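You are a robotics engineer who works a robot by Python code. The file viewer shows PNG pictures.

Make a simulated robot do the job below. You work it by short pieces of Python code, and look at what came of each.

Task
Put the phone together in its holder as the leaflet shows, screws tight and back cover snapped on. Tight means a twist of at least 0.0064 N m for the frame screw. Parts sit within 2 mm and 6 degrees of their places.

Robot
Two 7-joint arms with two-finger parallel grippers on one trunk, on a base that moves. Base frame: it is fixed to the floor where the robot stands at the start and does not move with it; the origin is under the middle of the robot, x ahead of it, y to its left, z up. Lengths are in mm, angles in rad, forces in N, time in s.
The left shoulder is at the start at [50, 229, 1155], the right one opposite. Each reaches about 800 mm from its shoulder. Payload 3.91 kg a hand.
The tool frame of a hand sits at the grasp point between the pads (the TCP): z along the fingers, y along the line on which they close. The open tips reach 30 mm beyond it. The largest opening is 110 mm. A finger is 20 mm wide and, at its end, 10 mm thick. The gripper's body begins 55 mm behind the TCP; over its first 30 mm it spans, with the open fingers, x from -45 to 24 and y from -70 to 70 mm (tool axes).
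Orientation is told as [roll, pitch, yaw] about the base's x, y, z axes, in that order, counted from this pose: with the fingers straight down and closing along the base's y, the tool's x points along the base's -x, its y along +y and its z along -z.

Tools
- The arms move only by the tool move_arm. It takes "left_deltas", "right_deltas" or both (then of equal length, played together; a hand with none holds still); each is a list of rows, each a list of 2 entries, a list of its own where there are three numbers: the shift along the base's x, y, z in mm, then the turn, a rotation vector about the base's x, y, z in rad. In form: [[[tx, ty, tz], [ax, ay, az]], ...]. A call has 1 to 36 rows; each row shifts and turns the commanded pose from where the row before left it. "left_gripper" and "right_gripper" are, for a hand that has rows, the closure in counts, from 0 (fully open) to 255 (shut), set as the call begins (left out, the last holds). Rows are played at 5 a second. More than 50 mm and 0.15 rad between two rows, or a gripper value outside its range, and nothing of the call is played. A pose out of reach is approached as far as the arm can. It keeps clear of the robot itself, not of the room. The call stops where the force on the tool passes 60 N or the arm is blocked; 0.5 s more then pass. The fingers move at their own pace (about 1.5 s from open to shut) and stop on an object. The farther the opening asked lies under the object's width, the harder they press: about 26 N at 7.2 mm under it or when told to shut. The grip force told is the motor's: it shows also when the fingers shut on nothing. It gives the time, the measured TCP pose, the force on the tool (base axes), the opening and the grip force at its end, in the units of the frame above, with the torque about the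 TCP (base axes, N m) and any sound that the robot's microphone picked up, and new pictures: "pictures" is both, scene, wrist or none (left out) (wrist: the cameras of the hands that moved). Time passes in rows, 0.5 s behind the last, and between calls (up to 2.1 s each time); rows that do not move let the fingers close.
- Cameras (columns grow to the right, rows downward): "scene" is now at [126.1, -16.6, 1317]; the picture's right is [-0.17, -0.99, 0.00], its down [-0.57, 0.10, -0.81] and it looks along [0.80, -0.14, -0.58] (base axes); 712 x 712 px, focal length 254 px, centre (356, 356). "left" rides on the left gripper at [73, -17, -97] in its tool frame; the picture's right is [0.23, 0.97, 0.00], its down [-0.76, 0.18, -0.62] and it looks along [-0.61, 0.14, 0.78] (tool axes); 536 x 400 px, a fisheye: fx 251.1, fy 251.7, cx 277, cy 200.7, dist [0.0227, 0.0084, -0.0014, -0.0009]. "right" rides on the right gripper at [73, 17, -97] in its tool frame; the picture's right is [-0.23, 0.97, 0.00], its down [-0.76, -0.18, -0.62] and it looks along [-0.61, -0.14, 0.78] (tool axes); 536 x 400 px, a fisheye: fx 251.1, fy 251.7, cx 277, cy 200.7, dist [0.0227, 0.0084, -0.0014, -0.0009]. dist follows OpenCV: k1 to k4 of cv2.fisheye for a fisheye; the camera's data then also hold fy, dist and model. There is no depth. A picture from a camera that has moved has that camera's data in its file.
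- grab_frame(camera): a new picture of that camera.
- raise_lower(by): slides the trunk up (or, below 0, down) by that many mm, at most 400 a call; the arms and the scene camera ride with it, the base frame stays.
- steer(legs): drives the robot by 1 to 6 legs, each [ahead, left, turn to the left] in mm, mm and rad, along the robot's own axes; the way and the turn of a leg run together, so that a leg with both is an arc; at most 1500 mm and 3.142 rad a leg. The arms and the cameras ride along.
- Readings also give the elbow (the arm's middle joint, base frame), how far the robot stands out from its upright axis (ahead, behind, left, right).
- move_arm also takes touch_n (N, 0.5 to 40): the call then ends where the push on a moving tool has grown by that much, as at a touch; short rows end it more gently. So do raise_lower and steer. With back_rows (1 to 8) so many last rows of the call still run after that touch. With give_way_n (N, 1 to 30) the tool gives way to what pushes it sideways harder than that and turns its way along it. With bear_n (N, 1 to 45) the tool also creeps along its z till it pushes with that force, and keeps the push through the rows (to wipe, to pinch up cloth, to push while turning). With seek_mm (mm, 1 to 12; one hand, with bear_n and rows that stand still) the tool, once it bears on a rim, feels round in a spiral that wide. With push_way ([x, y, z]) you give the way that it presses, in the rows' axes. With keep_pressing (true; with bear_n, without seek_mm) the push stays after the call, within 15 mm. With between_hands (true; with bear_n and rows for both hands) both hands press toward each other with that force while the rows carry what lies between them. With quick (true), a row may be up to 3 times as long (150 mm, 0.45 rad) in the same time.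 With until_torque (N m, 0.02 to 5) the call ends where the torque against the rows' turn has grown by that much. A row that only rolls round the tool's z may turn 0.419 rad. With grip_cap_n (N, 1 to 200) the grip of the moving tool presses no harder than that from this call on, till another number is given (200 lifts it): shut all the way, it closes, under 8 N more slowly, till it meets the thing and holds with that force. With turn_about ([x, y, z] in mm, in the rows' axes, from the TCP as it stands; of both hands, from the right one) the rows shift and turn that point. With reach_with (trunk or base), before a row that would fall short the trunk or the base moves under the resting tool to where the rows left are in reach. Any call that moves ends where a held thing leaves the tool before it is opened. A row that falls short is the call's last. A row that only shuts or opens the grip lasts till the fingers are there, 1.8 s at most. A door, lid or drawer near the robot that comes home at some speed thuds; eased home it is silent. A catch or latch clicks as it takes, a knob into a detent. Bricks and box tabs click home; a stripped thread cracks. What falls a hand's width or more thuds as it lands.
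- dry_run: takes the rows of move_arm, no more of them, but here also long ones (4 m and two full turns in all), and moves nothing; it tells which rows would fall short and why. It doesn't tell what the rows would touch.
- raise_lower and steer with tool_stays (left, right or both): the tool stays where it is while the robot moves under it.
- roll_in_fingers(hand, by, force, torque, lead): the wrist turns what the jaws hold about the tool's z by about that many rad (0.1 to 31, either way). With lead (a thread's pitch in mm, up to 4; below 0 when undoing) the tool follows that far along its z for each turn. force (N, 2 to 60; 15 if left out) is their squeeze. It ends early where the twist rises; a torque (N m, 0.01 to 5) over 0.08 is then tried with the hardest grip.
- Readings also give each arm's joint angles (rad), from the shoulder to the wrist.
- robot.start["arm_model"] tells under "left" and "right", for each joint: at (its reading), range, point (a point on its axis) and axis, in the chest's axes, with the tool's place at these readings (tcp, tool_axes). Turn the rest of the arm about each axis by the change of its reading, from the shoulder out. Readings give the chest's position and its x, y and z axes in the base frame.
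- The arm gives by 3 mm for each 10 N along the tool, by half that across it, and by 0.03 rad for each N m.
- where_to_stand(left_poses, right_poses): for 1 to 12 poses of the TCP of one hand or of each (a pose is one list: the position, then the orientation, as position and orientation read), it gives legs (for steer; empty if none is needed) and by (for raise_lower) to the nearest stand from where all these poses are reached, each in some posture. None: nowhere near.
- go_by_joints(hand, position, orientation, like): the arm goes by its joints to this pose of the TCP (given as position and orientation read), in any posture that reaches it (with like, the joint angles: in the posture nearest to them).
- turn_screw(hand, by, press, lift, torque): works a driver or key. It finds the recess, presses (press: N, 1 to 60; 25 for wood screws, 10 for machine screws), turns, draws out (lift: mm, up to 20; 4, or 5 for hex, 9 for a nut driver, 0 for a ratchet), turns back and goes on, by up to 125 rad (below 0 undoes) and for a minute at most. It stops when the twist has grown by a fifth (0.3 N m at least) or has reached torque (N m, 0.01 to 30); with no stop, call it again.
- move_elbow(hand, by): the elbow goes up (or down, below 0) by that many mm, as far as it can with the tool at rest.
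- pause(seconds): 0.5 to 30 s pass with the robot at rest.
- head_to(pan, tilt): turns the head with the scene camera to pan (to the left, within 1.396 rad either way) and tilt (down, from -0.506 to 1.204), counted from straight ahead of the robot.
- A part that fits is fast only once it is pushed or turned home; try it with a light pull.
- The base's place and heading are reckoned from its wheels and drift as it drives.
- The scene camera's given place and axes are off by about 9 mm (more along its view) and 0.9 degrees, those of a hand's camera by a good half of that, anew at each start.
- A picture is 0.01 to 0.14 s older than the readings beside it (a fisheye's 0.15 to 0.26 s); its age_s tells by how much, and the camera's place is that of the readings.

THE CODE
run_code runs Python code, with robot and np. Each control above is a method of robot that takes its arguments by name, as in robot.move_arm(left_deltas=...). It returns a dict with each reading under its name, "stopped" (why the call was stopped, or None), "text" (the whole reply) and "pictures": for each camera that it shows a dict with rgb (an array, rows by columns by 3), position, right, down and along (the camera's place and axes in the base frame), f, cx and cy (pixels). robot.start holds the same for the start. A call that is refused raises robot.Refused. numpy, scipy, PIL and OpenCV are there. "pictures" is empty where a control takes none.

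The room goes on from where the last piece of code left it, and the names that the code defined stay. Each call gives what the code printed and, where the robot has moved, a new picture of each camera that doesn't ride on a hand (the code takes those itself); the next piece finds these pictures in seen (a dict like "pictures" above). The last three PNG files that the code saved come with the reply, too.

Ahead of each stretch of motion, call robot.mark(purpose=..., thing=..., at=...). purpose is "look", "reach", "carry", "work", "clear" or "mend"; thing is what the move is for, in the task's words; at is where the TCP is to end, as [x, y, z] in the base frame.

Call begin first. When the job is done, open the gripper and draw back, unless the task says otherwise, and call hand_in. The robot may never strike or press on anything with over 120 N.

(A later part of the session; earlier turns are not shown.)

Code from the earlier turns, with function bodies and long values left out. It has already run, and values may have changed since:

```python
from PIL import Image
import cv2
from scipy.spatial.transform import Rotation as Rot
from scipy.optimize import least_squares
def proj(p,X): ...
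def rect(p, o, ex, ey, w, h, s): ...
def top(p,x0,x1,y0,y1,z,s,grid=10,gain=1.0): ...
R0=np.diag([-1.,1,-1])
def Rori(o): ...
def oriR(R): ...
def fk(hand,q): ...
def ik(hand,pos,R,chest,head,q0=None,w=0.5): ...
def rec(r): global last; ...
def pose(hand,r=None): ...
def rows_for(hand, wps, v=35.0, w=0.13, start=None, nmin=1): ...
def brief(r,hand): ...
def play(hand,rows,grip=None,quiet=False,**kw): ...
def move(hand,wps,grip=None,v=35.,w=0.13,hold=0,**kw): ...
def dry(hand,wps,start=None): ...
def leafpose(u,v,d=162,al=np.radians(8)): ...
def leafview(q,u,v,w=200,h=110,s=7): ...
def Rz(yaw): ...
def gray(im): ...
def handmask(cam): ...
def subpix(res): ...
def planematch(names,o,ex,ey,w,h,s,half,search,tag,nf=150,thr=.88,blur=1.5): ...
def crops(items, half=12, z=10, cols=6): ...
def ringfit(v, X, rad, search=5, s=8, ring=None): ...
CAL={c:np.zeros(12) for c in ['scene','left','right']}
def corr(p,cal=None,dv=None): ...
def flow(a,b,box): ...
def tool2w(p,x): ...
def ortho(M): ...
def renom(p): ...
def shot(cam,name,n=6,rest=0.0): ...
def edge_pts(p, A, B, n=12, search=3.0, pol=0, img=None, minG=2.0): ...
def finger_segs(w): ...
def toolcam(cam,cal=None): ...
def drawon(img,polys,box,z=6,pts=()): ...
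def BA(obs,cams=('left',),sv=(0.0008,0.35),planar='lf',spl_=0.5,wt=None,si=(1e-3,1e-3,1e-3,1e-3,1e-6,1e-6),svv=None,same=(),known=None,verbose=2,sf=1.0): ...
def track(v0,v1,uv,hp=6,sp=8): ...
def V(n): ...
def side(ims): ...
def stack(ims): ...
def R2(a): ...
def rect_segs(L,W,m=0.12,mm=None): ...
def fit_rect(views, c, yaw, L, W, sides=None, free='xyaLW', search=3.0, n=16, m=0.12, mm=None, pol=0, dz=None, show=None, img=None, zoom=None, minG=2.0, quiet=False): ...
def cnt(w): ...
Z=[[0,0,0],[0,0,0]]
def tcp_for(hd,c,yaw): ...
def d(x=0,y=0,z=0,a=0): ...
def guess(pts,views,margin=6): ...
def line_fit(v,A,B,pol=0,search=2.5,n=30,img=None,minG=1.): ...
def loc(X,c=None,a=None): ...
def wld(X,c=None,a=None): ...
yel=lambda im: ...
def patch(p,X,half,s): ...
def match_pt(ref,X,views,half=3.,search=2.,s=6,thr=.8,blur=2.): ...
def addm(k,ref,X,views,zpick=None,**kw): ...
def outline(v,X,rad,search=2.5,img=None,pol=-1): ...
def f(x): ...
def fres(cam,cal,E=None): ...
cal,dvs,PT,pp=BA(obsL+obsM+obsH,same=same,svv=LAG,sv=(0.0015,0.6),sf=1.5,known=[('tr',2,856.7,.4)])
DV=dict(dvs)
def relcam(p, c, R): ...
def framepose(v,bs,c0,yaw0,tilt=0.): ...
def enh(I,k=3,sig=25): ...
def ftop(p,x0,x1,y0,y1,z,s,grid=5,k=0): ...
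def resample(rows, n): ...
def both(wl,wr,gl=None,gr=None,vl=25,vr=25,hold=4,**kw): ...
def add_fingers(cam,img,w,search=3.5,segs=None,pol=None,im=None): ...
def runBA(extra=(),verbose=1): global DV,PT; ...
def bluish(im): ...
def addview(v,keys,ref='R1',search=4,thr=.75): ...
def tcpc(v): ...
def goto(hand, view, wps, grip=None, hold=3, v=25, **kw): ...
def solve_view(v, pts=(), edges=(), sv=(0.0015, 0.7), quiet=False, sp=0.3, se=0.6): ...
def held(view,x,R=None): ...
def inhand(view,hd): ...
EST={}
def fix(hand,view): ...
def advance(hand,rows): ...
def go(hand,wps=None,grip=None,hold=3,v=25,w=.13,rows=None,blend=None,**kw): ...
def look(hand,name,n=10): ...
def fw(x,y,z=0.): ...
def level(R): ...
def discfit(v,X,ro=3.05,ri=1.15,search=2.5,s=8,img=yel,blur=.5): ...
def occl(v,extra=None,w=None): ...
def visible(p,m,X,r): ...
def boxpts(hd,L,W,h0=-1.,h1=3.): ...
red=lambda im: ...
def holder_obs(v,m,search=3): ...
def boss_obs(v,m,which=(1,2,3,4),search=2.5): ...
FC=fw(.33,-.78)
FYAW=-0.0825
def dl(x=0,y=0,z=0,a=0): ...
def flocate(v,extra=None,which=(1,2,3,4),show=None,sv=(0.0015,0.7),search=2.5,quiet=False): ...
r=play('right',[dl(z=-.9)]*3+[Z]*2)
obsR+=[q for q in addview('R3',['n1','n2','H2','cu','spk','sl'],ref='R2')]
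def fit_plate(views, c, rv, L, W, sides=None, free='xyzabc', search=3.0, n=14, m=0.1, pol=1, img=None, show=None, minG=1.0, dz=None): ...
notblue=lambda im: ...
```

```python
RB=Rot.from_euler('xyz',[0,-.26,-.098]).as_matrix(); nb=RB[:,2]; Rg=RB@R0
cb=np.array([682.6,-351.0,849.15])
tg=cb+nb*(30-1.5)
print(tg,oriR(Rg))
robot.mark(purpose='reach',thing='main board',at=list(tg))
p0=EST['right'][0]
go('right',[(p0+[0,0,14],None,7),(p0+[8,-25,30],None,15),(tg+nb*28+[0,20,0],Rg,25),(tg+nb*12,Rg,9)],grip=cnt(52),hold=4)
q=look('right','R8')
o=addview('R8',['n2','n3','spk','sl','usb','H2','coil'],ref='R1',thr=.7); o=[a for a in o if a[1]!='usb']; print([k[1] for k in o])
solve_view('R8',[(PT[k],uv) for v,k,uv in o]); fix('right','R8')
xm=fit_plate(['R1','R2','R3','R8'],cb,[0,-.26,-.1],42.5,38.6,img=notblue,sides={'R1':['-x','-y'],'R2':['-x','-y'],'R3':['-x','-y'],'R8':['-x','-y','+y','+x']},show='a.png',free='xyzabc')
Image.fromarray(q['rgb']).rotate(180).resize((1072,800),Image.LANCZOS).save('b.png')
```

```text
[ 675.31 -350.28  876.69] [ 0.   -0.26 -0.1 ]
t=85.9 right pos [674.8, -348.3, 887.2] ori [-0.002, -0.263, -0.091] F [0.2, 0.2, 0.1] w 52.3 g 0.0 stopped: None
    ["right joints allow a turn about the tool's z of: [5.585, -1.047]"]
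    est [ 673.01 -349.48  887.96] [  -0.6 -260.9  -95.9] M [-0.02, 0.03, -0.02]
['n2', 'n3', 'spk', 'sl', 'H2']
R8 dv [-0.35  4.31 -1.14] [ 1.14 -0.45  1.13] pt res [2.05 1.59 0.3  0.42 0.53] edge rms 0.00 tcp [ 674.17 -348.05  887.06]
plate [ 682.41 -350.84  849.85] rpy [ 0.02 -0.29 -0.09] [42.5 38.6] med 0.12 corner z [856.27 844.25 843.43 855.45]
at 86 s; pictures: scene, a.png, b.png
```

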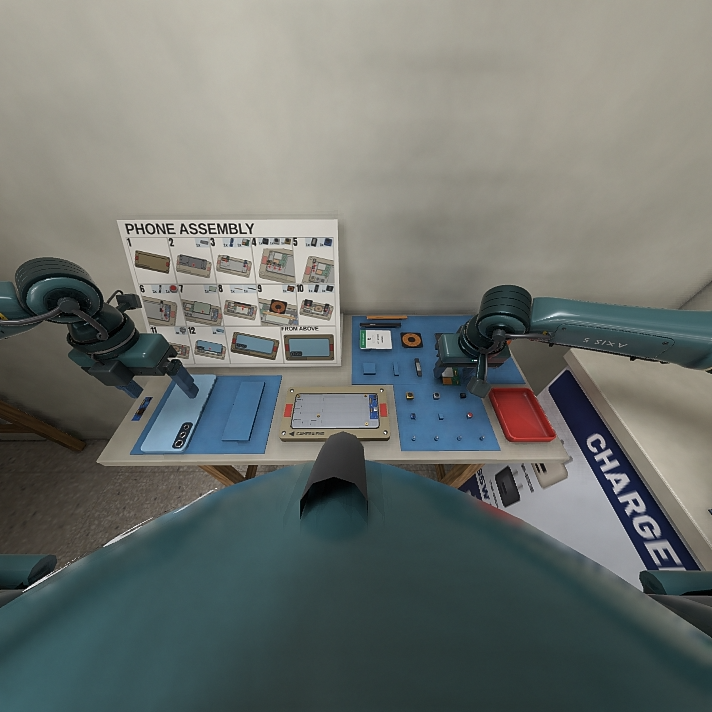

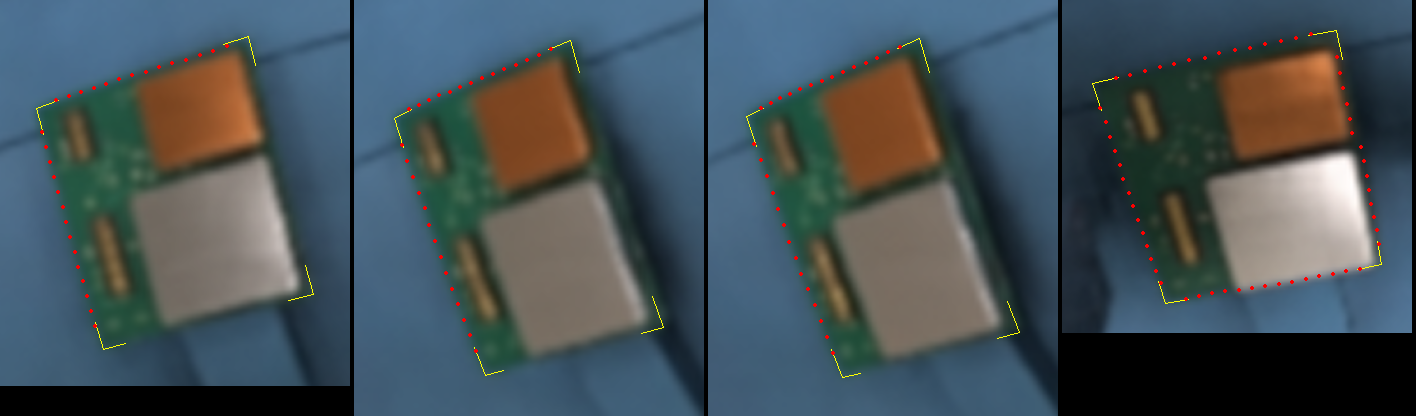

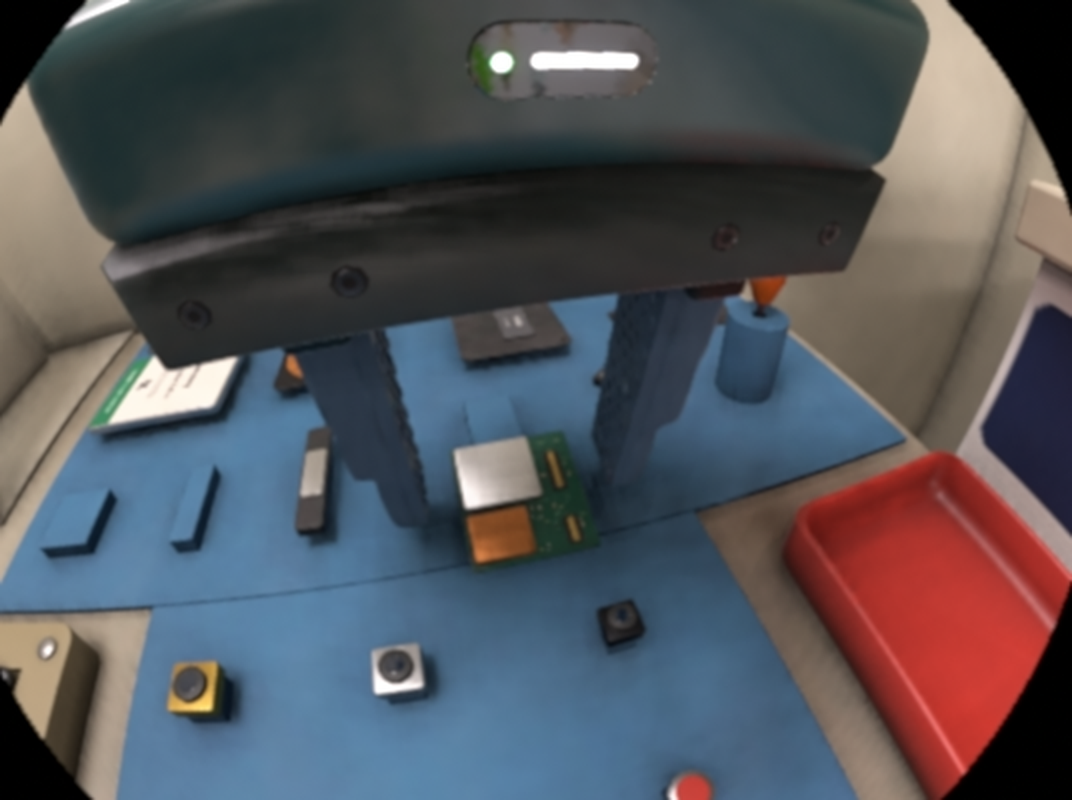

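```python
def match_plane(ref,X,RB,views,half=3.,search=2.,s=6,thr=.7,blur=3.):
    ex,ey=-RB[:,1],-RB[:,0]; X=np.array(X,float)
    pa=lambda p,h:cv2.GaussianBlur(rect(p,X-h*ex-h*ey,ex,ey,2*h+1/s+1e-6,2*h+1/s+1e-6,s).astype(np.float32),(0,0),blur)
    T=pa(V(ref),half); out=[(ref,proj(V(ref),X))]
    for v in views:
        a,b,m=subpix(cv2.matchTemplate(pa(V(v),half+search),T,cv2.TM_CCOEFF_NORMED))
        if m>thr: out.append((v,proj(V(v),X+(a/s-search)*ex+(b/s-search)*ey)))
    return out
RB=Rot.from_euler('xyz',[0,-.275,-.09]).as_matrix(); cb=np.array([682.4,-350.9,849.5])
ob=[]
for k,(x,y,z,hf) in {'mc1':(7.5,-13.5,1.2,8),'mc2':(-16,-13,1.2,4.5),'md':(-8,-6,.3,4),'msh':(7.5,5.5,2,14),'mcu':(-13,9,2,9.5)}.items():
    ob+=[(v,k,uv) for v,uv in match_plane('R8',cb+RB@[x,y,z],RB,['R1','R2','R3'],half=hf,search=3)]
ob+=[a for a in o if a[1] not in('n2','n3')]
ob+=[('R8','n2',np.array([535-(151.5-.5)/2+.25,399-(607-.5)/2+.25])),('R8','n3',np.array([535-(697-.5)/2+.25,399-(510-.5)/2+.25]))]
ob+=[(v,'gl2',ringfit(v,[639.5,-250.3,856.5],4.5,search=2.5)) for v in['R1','R2','R3','R4','R8']]
crops(ob,half=10,z=7,cols=10).save('a.png')
obsK=[a for a in ob]
runBA(extra=obsK,verbose=0); print(CAL['right'][:3]*1000,CAL['right'][3:6]); print('R8',DV['R8'][:3]*1000,DV['R8'][3:])
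for k in['mc1','mc2','md','msh','mcu']: print(k,PT[k],(PT[k]-cb)@RB)
print({k:PT[k] for k in['n1','n2','n3','gl2','sl','spk']})
xm=fit_plate(['R1','R2','R3','R8'],cb,[0,-.275,-.09],42.5,38.6,img=notblue,sides={'R1':['-x','-y'],'R2':['-x','-y'],'R3':['-x','-y'],'R8':['-x','-y','+y']},free='xyzbc')
```

```text
[-1.68  7.9  -6.59] [-1.72  3.53 -1.34]
R8 [ 0.    1.61 -1.55] [0.84 0.02 0.51]
mc1 [ 687.91 -365.67  852.43] [  7.35 -14.21   0.97]
mc2 [ 666.14 -363.62  845.49] [-15.57 -14.13   0.23]
md [ 673.78 -356.83  847.79] [-8.22 -6.68  0.54]
msh [ 689.19 -346.63  853.64] [7.26 4.86 2.26]
mcu [ 670.34 -341.55  847.81] [-12.83   8.23   1.87]
{'n1': array([ 684.33, -134.28,  842.25]), 'n2': array([ 676.49, -223.35,  842.33]), 'n3': array([ 662.61, -402.5 ,  842.24]), 'gl2': array([ 639.4 , -249.93,  852.25]), 'sl': array([ 635.07, -305.89,  855.33]), 'spk': array([ 712.85, -287.41,  854.16])}
plate [ 682.64 -351.71  848.99] rpy [ 0.   -0.28 -0.09] [42.5 38.6] med 0.10 corner z [854.8  843.19 843.19 854.8 ]
at 86 s; pictures: a.png
```

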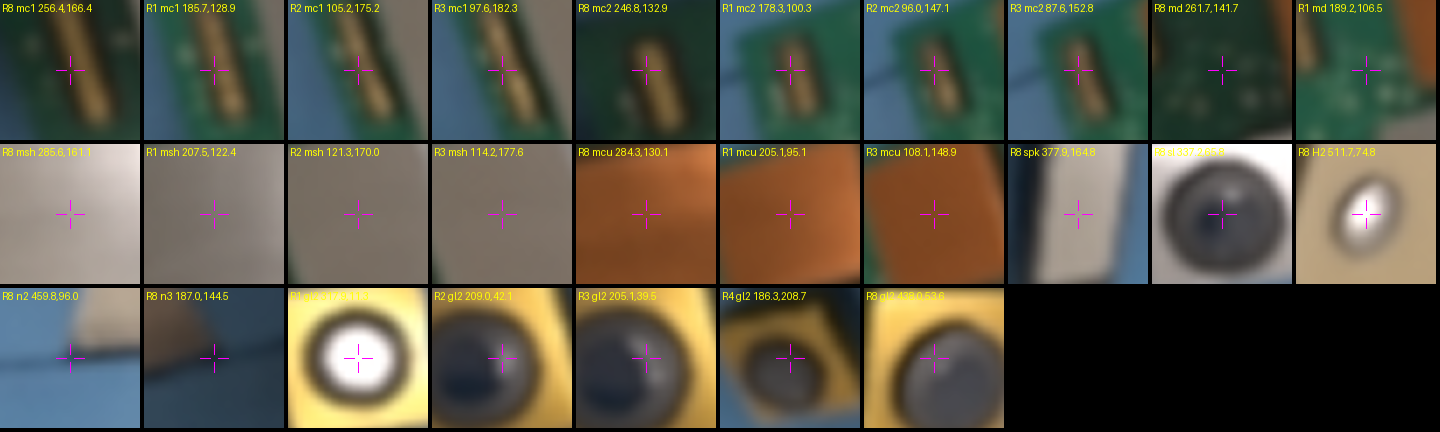

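```python
obsK=[a for a in obsK if a[1]!='gl2']
runBA(extra=obsK,verbose=0); print(CAL['right'][:3]*1000,CAL['right'][3:6])
xm=fit_plate(['R1','R2','R3','R8'],cb,[0,-.28,-.09],42.5,38.6,img=notblue,sides={'R1':['-x','-y'],'R2':['-x','-y'],'R3':['-x','-y'],'R8':['-x','-y','+y']},free='xyzbc')
fix('right','R8')
RB=Rot.from_euler('xyz',[0,-.283,xm[5]]).as_matrix(); nb=RB[:,2]; Rg=RB@R0; tg=xm[:3]+nb*(30-1.5); print(tg,EST['right'][0])
go('right',[(tg+nb*4,Rg,4),(tg,Rg,2)],hold=2,touch_n=3)
r=go('right',rows=[Z]*4,grip=cnt(38.4-4.8),hold=0)
q=look('right','R9')
Image.fromarray(q['rgb']).rotate(180).resize((1072,800),Image.LANCZOS).save('b.png')
```

```text
[-2.79  7.48 -6.74] [-1.67  3.45 -1.44]
plate [ 682.62 -351.74  848.96] rpy [ 0.   -0.28 -0.09] [42.5 38.6] med 0.10 corner z [854.78 843.14 843.14 854.78]
[ 674.69 -351.04  876.33] [ 673.7  -348.62  887.66]
t=87.3 right pos [675.6, -351.1, 876.7] ori [-0.002, -0.285, -0.091] F [-0.2, -0.1, -0.5] w 52.3 g 0.0 stopped: None
    ["right joints allow a turn about the tool's z of: [5.76, -1.047]"]
    est [ 674.69 -351.04  876.33] [  -0.   -283.    -88.22] M [0.03, 0.0, -0.02]
t=88.7 right pos [675.5, -351.1, 876.7] ori [-0.002, -0.285, -0.091] F [0.3, 0.5, -0.8] w 38.3 g 15.2 stopped: None
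    ["right joints allow a turn about the tool's z of: [5.76, -1.047]"]
    est [ 674.69 -351.04  876.33] [  -0.   -283.    -88.22] M [-0.01, 0.02, 0.03]
at 89 s; pictures: scene, b.png
```

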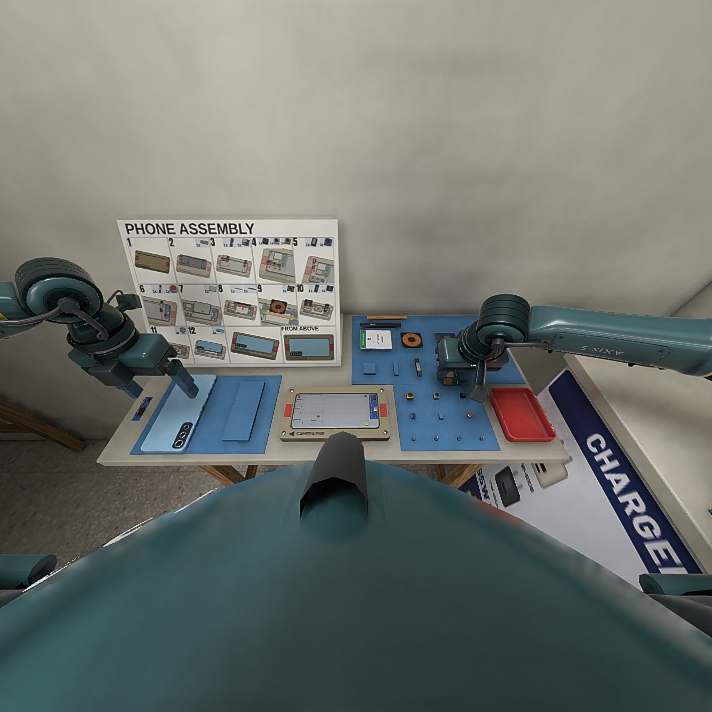

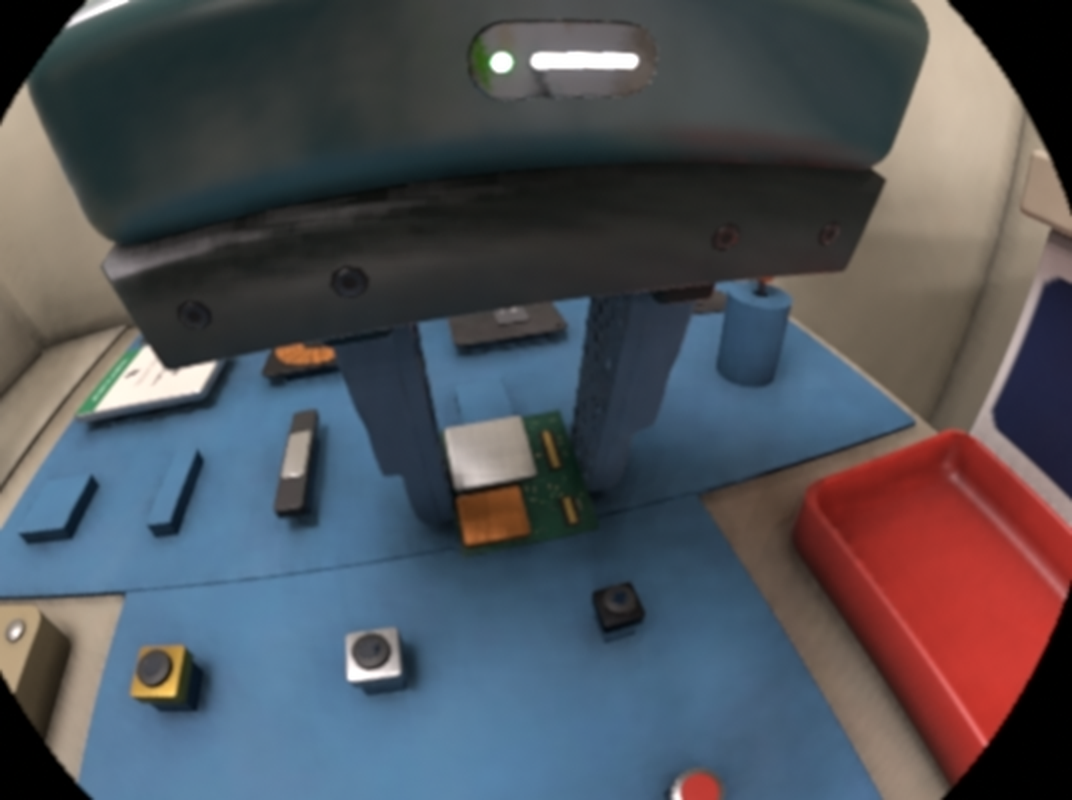

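```python
HD=(np.array([0,-.4,28.5]),R0.T@np.eye(3))
p,R=tcp_for(HD,fw(13.6,48.4,1.5+3.2),FYAW); print(p,oriR(R))
robot.mark(purpose='carry',thing='main board',at=list(p-[0,0,3.2]))
p0=EST['right'][0]
go('right',[(p0+nb*8,None,4),(p0+[-10,15,28],None,13),(p+[8,-40,17],R,30),(p+[0,-4,9],R,15),(p+[0,0,3],R,6),(p,R,3)],hold=4)
q=look('right','R10')
o=flocate('R10',boxpts(HD,43,39),show='a.png'); fix('right','R10')
c,a=inhand('R10',HD); print('pred',loc(c,FC,FYAW),a-FYAW)
x=fit_plate(['R10'],c,[0,0,a],42.5,38.5,img=lambda im:im[...,1].astype(float)-.5*im[...,0]-.5*im[...,2]-.25*im.sum(-1),sides={'R10':['-x','-y','+x']},free='xyc',show='c.png',search=2); print(loc(x[:3],FC,FYAW),x[5]-FYAW)
ftop(relcam(V('R10'),FC,R2(FYAW)),-40,45,10,90,c[2]-FC[2],10).save('b.png')
```

```text
[634.29 -51.49 891.95] [ 0.    0.   -0.08]
t=93.6 right pos [634.0, -51.8, 890.9] ori [0.0, -0.003, -0.083] F [0.9, -0.6, 0.9] w 38.3 g 15.3 stopped: None
    ["right joints allow a turn about the tool's z of: [4.712, -1.396]"]
    est [634.2  -51.58 891.63] [ -0.    -0.9  -82.65] M [0.02, -0.01, -0.01]
['H2', 'H3', 'H4', 'tr', 'tx1', 'tx2', 'F1', 'F2', 'F3']
R10 dv [-0.22 -1.34  1.  ] [ 0.41 -0.3  -1.77] pt res [0.72 0.21 0.48 0.29 0.3  0.65 0.63 0.38 0.21] edge rms 0.00 tcp [633.03 -50.94 892.85]
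pred [12.33 48.83  5.6 ] -0.0017720848770984149
plate [631.69 -51.37 864.35] rpy [ 0.    0.   -0.07] [42.5 38.5] med 0.22 corner z [864.35 864.35 864.35 864.35]
[11.  48.7  5.6] 0.009220263232541923
at 94 s; pictures: scene, a.png, c.png, b.png
```

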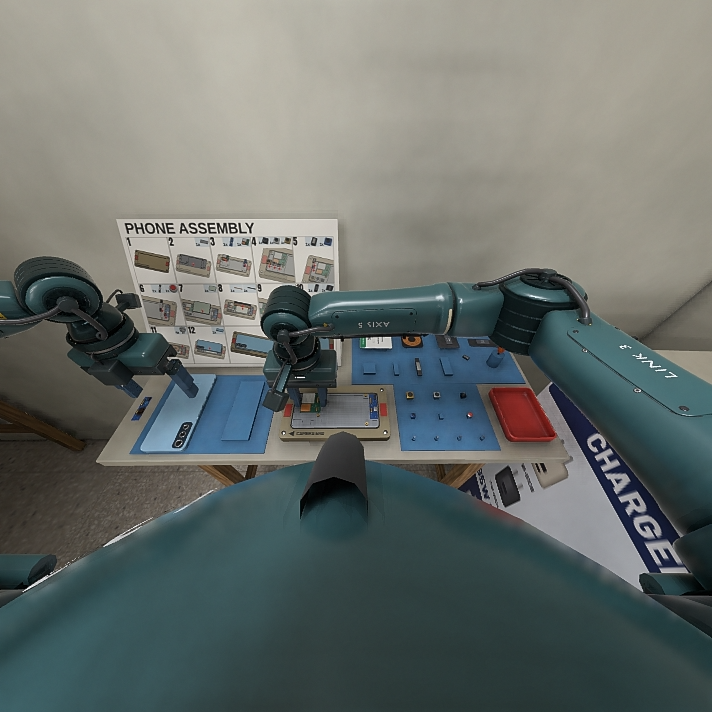

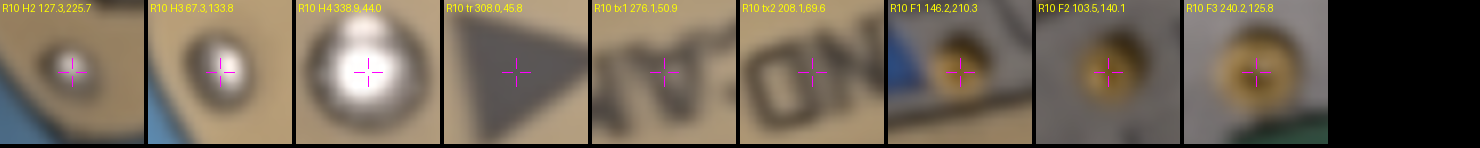

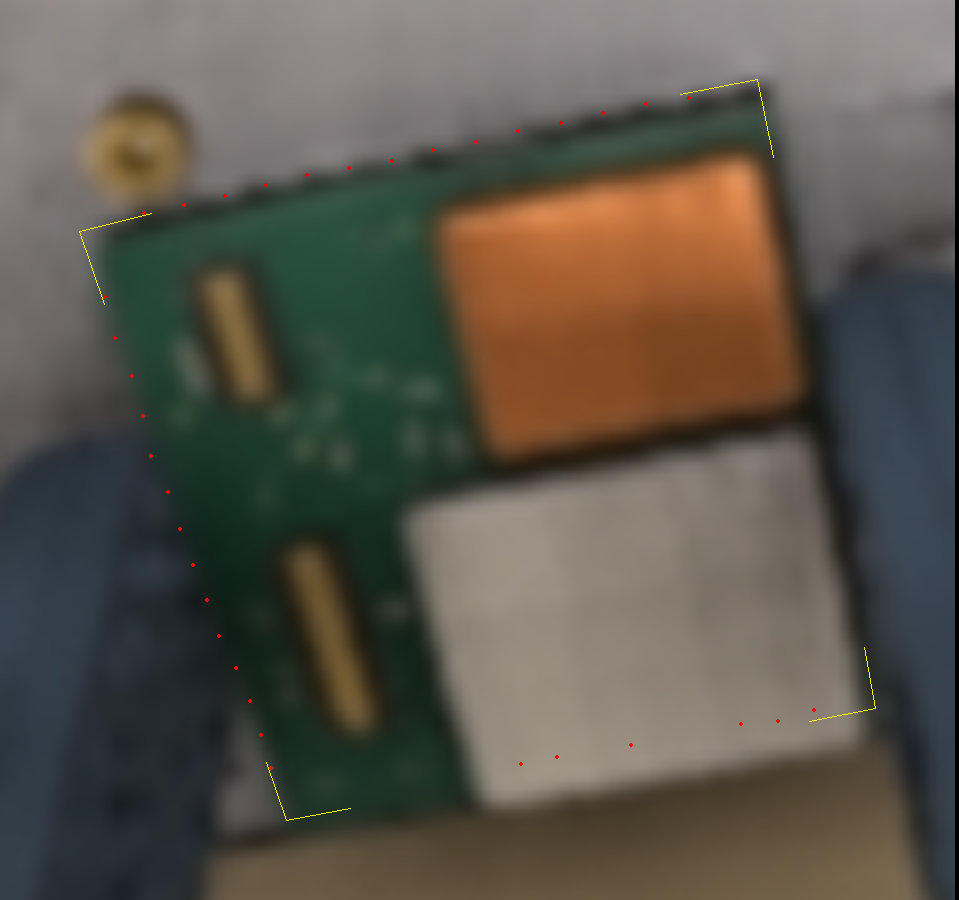

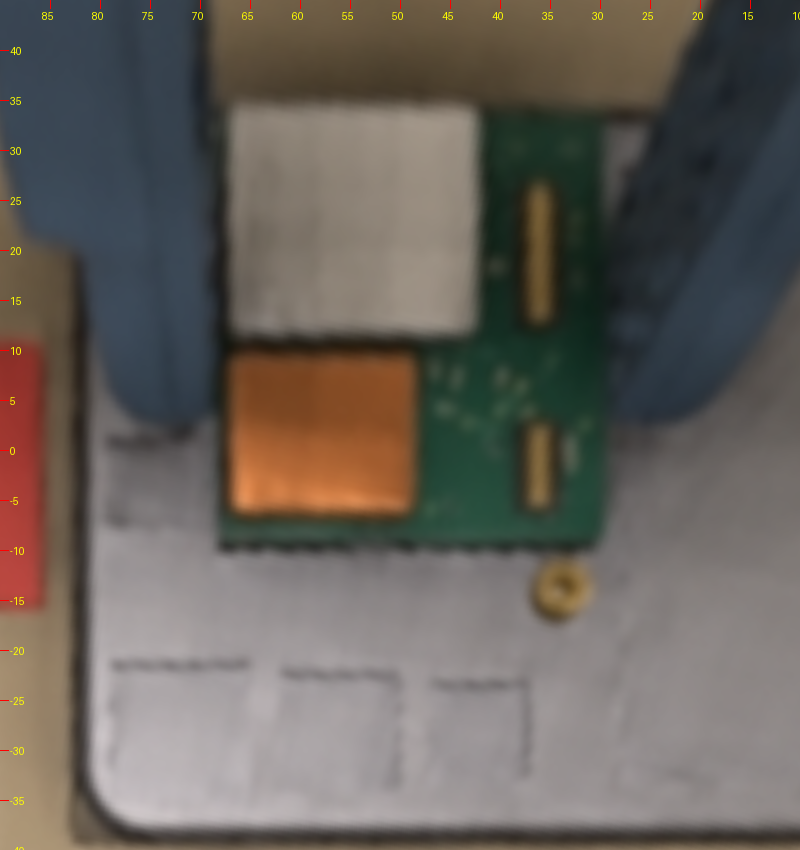

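```python
def settle(hand,name,extra=None,which=(1,2,3,4),sv=(.0015,1.0),quiet=True):
    r=rec(robot.pause(seconds=0.5)); brief(r,hand)
    q=look(hand,name); o=flocate(name,extra,which,sv=sv,quiet=quiet); fix(hand,name)
    print(name,'tcp local',loc(EST[hand][0]-[0,0,30],FC,FYAW),'n',len(o)); return r
r=go('right',rows=[dl(1.25,-.3,-1,0),dl(z=-.8)]+[dl(z=-.6)]*8,hold=0,touch_n=2.5)
settle('right','R11',boxpts(HD,43,39))
c,a=inhand('R11',HD); print('pred',loc(c,FC,FYAW),a-FYAW)
ftop(relcam(V('R11'),FC,R2(FYAW)),-40,45,10,90,c[2]-FC[2]+.5,10).save('b.png')
```

```text
t=95.8 right pos [634.7, -52.6, 889.1] ori [0.0, -0.003, -0.083] F [0.3, 0.3, 0.6] w 38.3 g 15.3 stopped: stopped in row 8 (right hand): the force on the tool changed by as much as was asked; the commanded pose now lies on the row's line, as far along as the tool got
    ["right joints allow a turn about the tool's z of: [4.712, -1.396]", "stopped in row 8 (right hand): the force on the tool changed by as much as was asked; the commanded pose now lies on the row's line, as far along as the tool got"]
    est [634.25 -51.34 889.1 ] [ -0.46  -1.02 -84.27] M [-0.01, -0.01, 0.01]
t=96.3 right pos [634.7, -52.6, 889.1] ori [0.0, -0.003, -0.083] F [-0.1, -0.3, 0.6] w 38.3 g 14.9 stopped: None
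R11 tcp local [13.63 48.09  0.8 ] n 9
pred [13.67 47.66  2.3 ] -0.002841922739072758
at 96 s; pictures: scene, b.png
```

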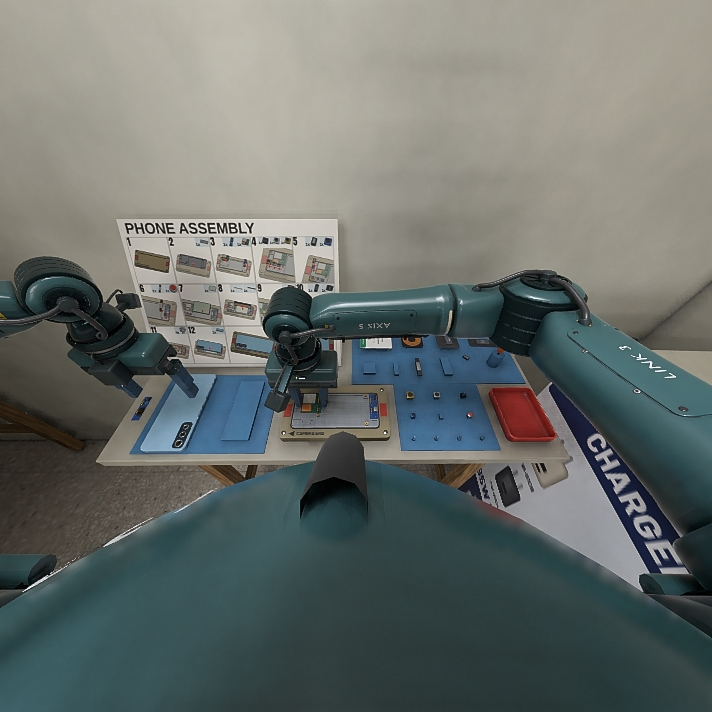

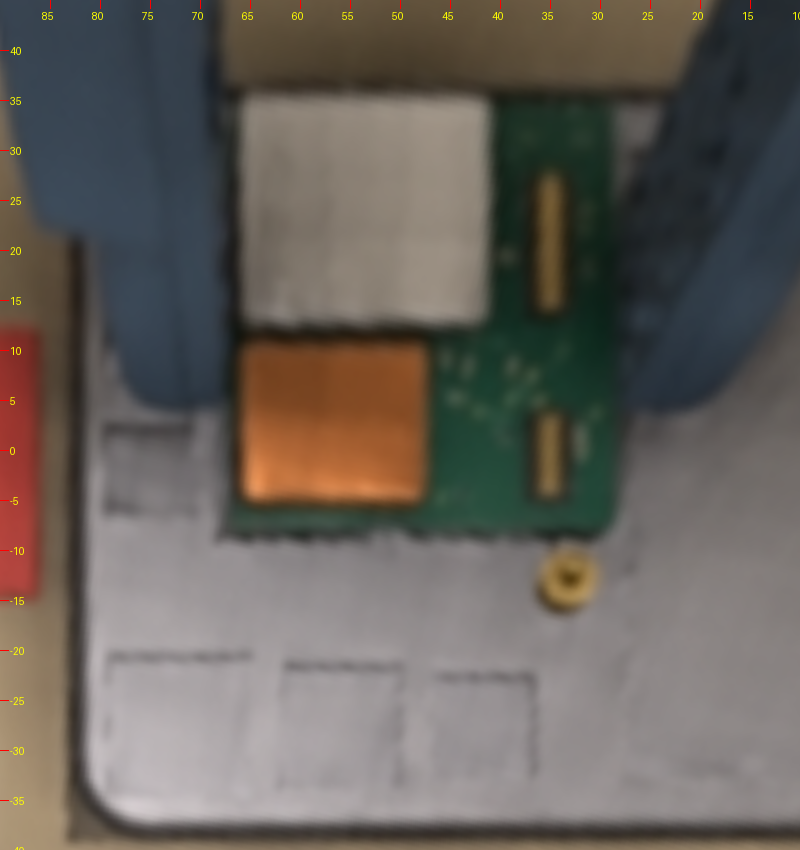

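```python
r=go('right',rows=[dl(0,.45,.3),dl(0,.45,0)],hold=3)
q=look('right','R12'); o=flocate('R12',boxpts(HD,43,39),quiet=True); fix('right','R12')
c,a=inhand('R12',HD); print('pred',loc(c,FC,FYAW),a-FYAW)
ftop(relcam(V('R12'),FC,R2(FYAW)),-40,45,10,90,c[2]-FC[2]+.5,10).save('b.png')
```

```text
t=97.4 right pos [635.6, -51.6, 888.0] ori [0.0, -0.003, -0.083] F [-0.8, 0.4, 0.1] w 38.3 g 15.3 stopped: None
    ["right joints allow a turn about the tool's z of: [4.712, -1.396]"]
    est [634.34 -51.3  889.85] [ -1.25  -1.49 -85.34] M [0.03, -0.02, 0.0]
pred [13.61 48.72  2.43] -0.0032724938601946946
at 97 s; pictures: scene, b.png
```

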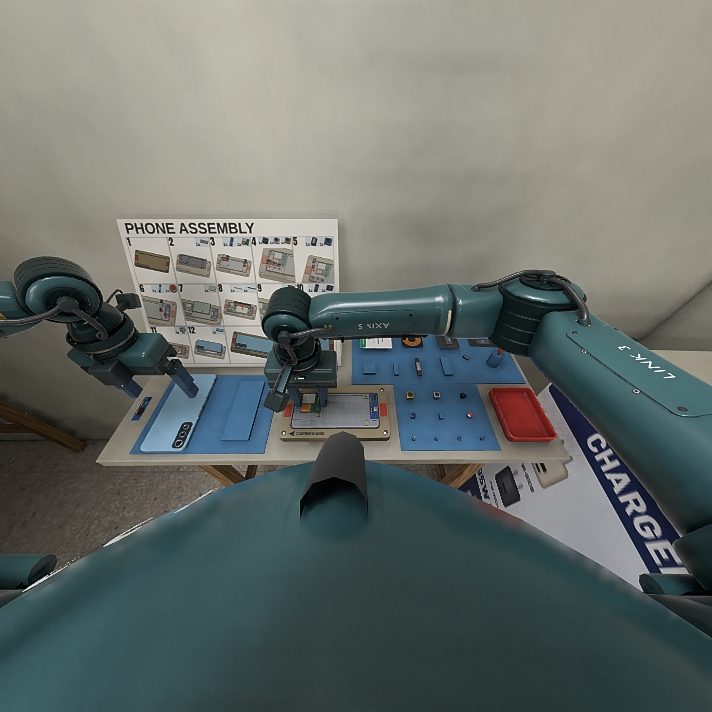

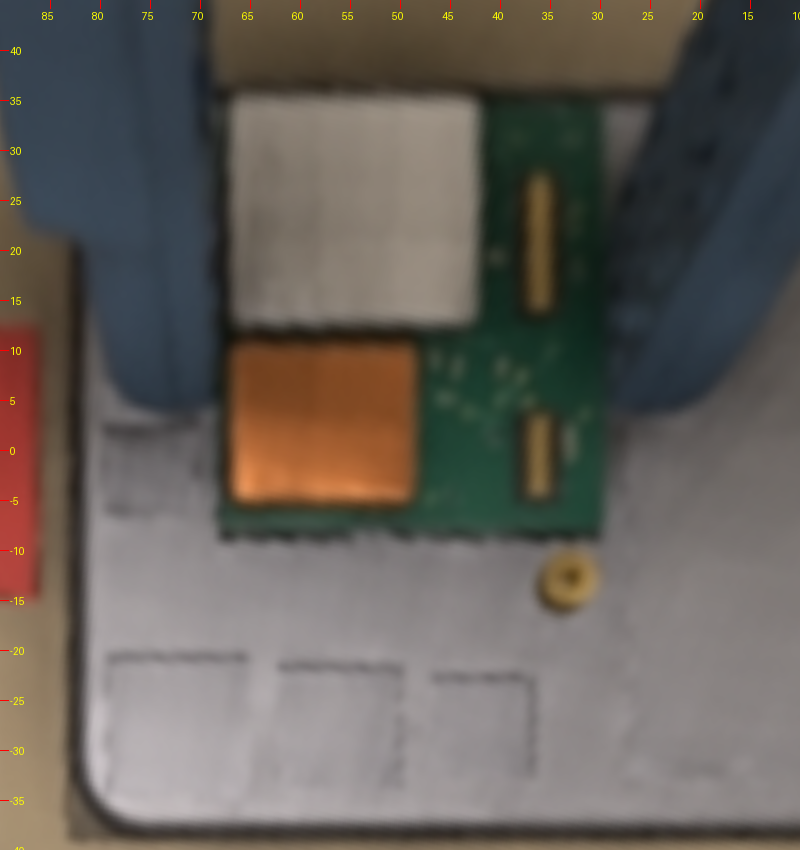

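```python
robot.mark(purpose='clear',thing='main board',at=list(EST['right'][0]+[0,0,7]))
r=go('right',rows=[Z,Z,Z,dl(z=2),dl(z=2.5),dl(z=2)],grip=cnt(44),hold=3)
q=look('right','R13'); o=flocate('R13',quiet=True); fix('right','R13'); print(loc(EST['right'][0]-[0,0,30],FC,FYAW))
ftop(relcam(V('R13'),FC,R2(FYAW)),-40,45,10,90,0,10).save('b.png')
```

```text
t=99.6 right pos [636.3, -50.7, 894.2] ori [0.0, -0.003, -0.083] F [0.7, -0.7, -0.1] w 44.4 g 0.1 stopped: None
    ["right joints allow a turn about the tool's z of: [4.712, -1.396]"]
    est [634.27 -51.13 896.18] [ -1.52  -1.81 -85.77] M [-0.01, -0.01, -0.01]
[13.98 49.26  7.4 ]
at 100 s; pictures: scene, b.png
```

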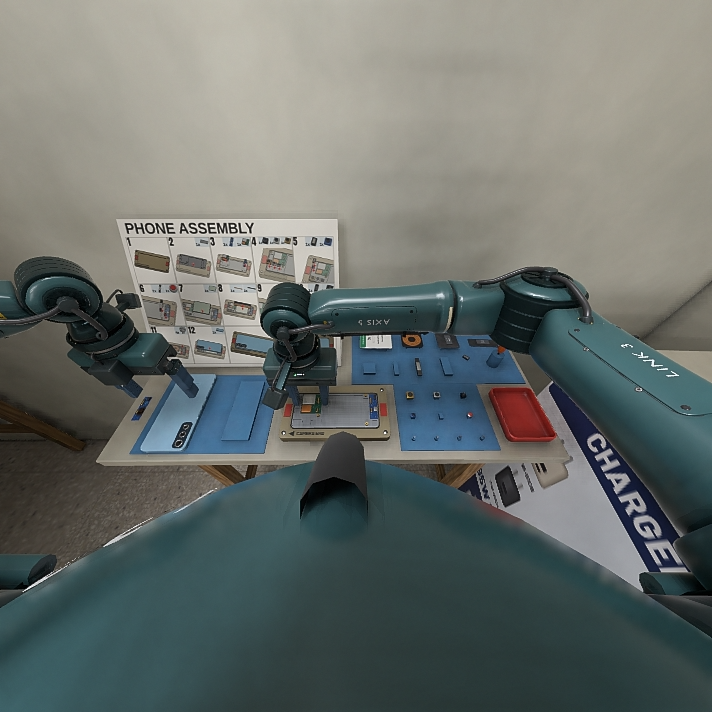

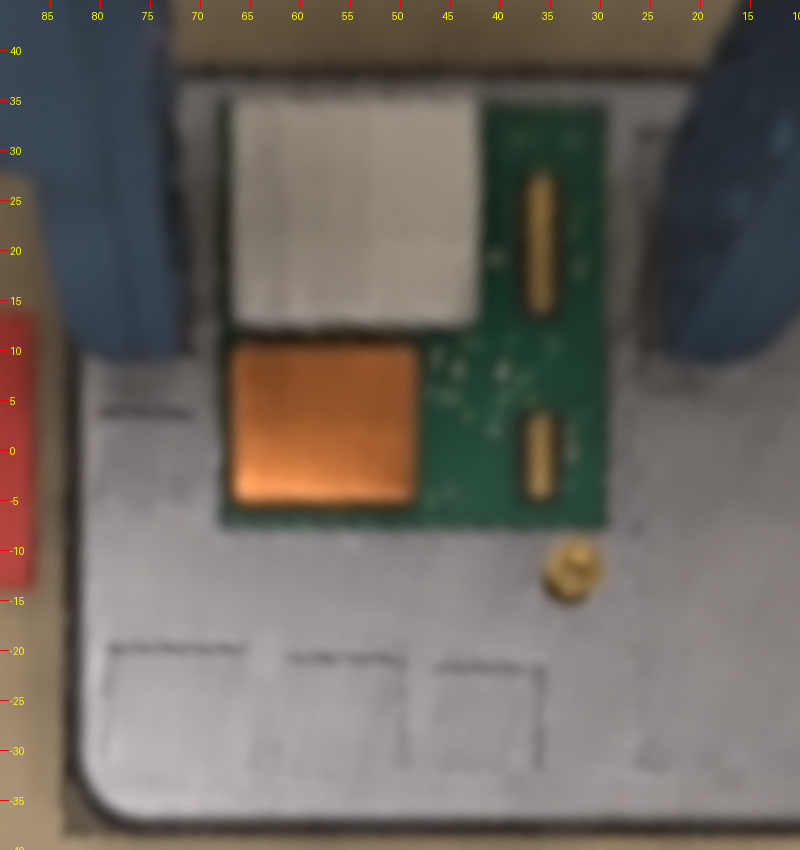

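```python
def press(hand,rows0,depth,grip,F=9,step=.8):
    n=int(np.ceil(depth/step)); r=go(hand,rows=list(rows0)+[dl(z=-step)]*n,grip=grip,hold=0,touch_n=F)
    return r
robot.mark(purpose='work',thing='main board',at=list(fw(13,52,32)))
r=press('right',[dl(-.3,1,-.5),dl(-.3,1,-.5),dl(0,.8,-.8)],8.5,cnt(3))
```

```text
t=102.7 right pos [633.9, -49.3, 890.1] ori [0.0, -0.003, -0.083] F [0.2, 0.4, 0.1] w 2.4 g 0.0 stopped: stopped in row 13 (right hand): the force on the tool changed by as much as was asked; the commanded pose now lies on the row's line, as far along as the tool got
    ["right joints allow a turn about the tool's z of: [4.712, -1.396]", 'heard: snap', "stopped in row 13 (right hand): the force on the tool changed by as much as was asked; the commanded pose now lies on the row's line, as far along as the tool got"]
    est [634.34 -48.23 890.1 ] [ -1.69  -2.38 -85.9 ] M [-0.02, 0.01, -0.02]
at 103 s; pictures: scene
```

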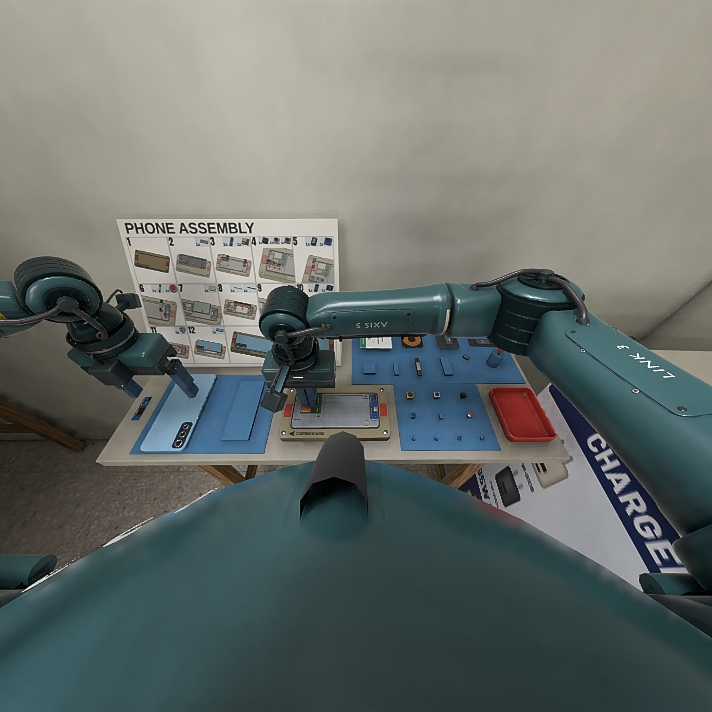

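```python
YX=FYAW-np.pi/2
robot.mark(purpose='reach',thing='black camera',at=[630,-361,880])
p0=EST['right'][0]
dry('right',[([630,-355,895],Rz(YX))])
go('right',[(p0+[0,-3,10],None,6),(p0+[0,-30,24],Rz(-.25),16),([630,-335,908],Rz(YX+.1),28),([630,-355,894],Rz(YX),9)],grip=cnt(22),hold=4)
q=look('right','R14')
Image.fromarray(q['rgb']).resize((1072,800),Image.LANCZOS).save('a.png')
stack([side([top(V(n),615,645,-376,-346,853,11,grid=5,gain=1.6) for n in('R14','R8','R3','R1')]),side([top(V(n),620,650,-320,-290,853,11,grid=5,gain=1.3) for n in('R14','R8','R3','R1')]),side([top(V(n),625,655,-265,-235,853,11,grid=5,gain=1.3) for n in('R4','R8','R3','R1')])]).save('b.png')
```

```text
every row is in reach
t=107.2 right pos [630.3, -356.1, 892.9] ori [0.003, 0.002, -1.651] F [0.4, -0.4, 1.0] w 22.3 g 0.0 stopped: None
    ["right joints allow a turn about the tool's z of: [3.491, -2.443]"]
    est [ 630.09 -355.33  893.67] [    0.9      0.6  -1652.61] M [0.03, -0.01, 0.0]
at 107 s; pictures: scene, a.png, b.png
```

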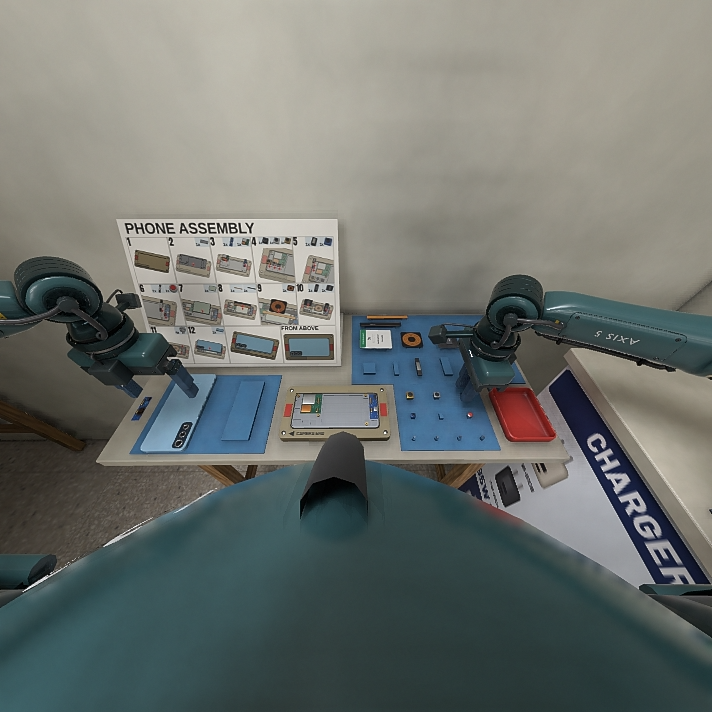

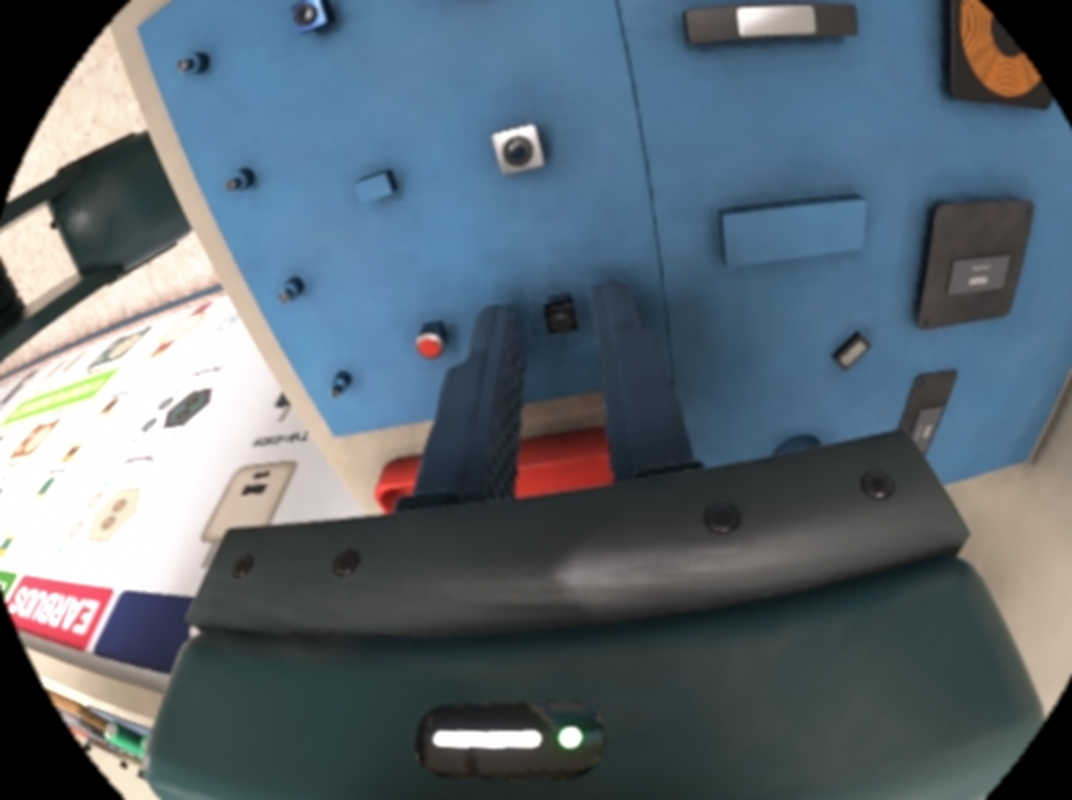

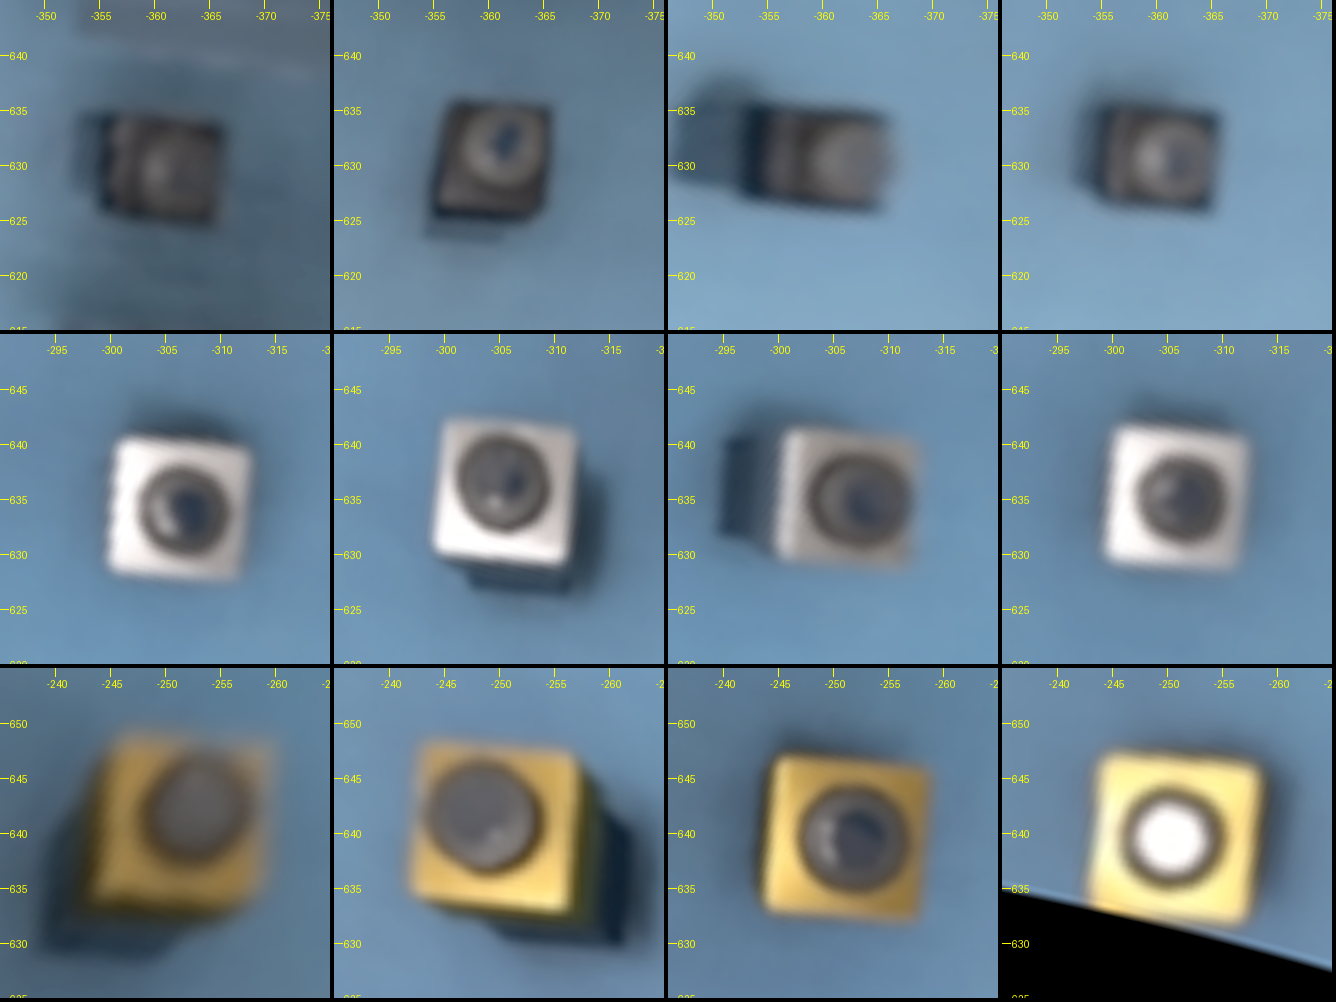

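```python
ob=[]
def addk(k,ref,X,views,half,**kw):
    m=match_pt(ref,X,views,half=half,search=kw.pop('search',3),s=5,thr=kw.pop('thr',.7),blur=3)
    ob.extend([(v,k,uv) for v,uv in m])
for k,ref in[('spk','R1'),('sl','R1')]:
    ob+=addview('R14',[k],ref=ref)
addk('mo','R14',[584,-355,853],['R3','R2','P1r'],6,search=4)
addk('lab','R14',[784,-381,851.5],['R1','R2','R3'],9,search=5)
addk('ear','R14',[731,-405,845],['R2','R3','P1r','P1l'],10,search=5)
addk('coil2','R1',[800,-312,850.5],['R14'],9)
crops(ob,half=12,z=6,cols=10).save('a.png')
stack([side([top(V(n),680,745,-370,-335,849.5,6.6,grid=5,gain=1.5) for n in('R14','R9','R3','R1','P1l')]),side([top(V(n),575,605,-315,-285,849.5,9,grid=5,gain=1.5) for n in('R14','R4','P1r')]),side([top(V(n),690,745,-255,-220,849.5,6.6,grid=5,gain=1.5) for n in('R8','R9')]+[top(V(n),690,745,-200,-155,849.5,6.6,grid=5,gain=1.5) for n in('R8','R3','A5')])]).save('b.png')
```

```text
at 107 s; pictures: a.png, b.png
```

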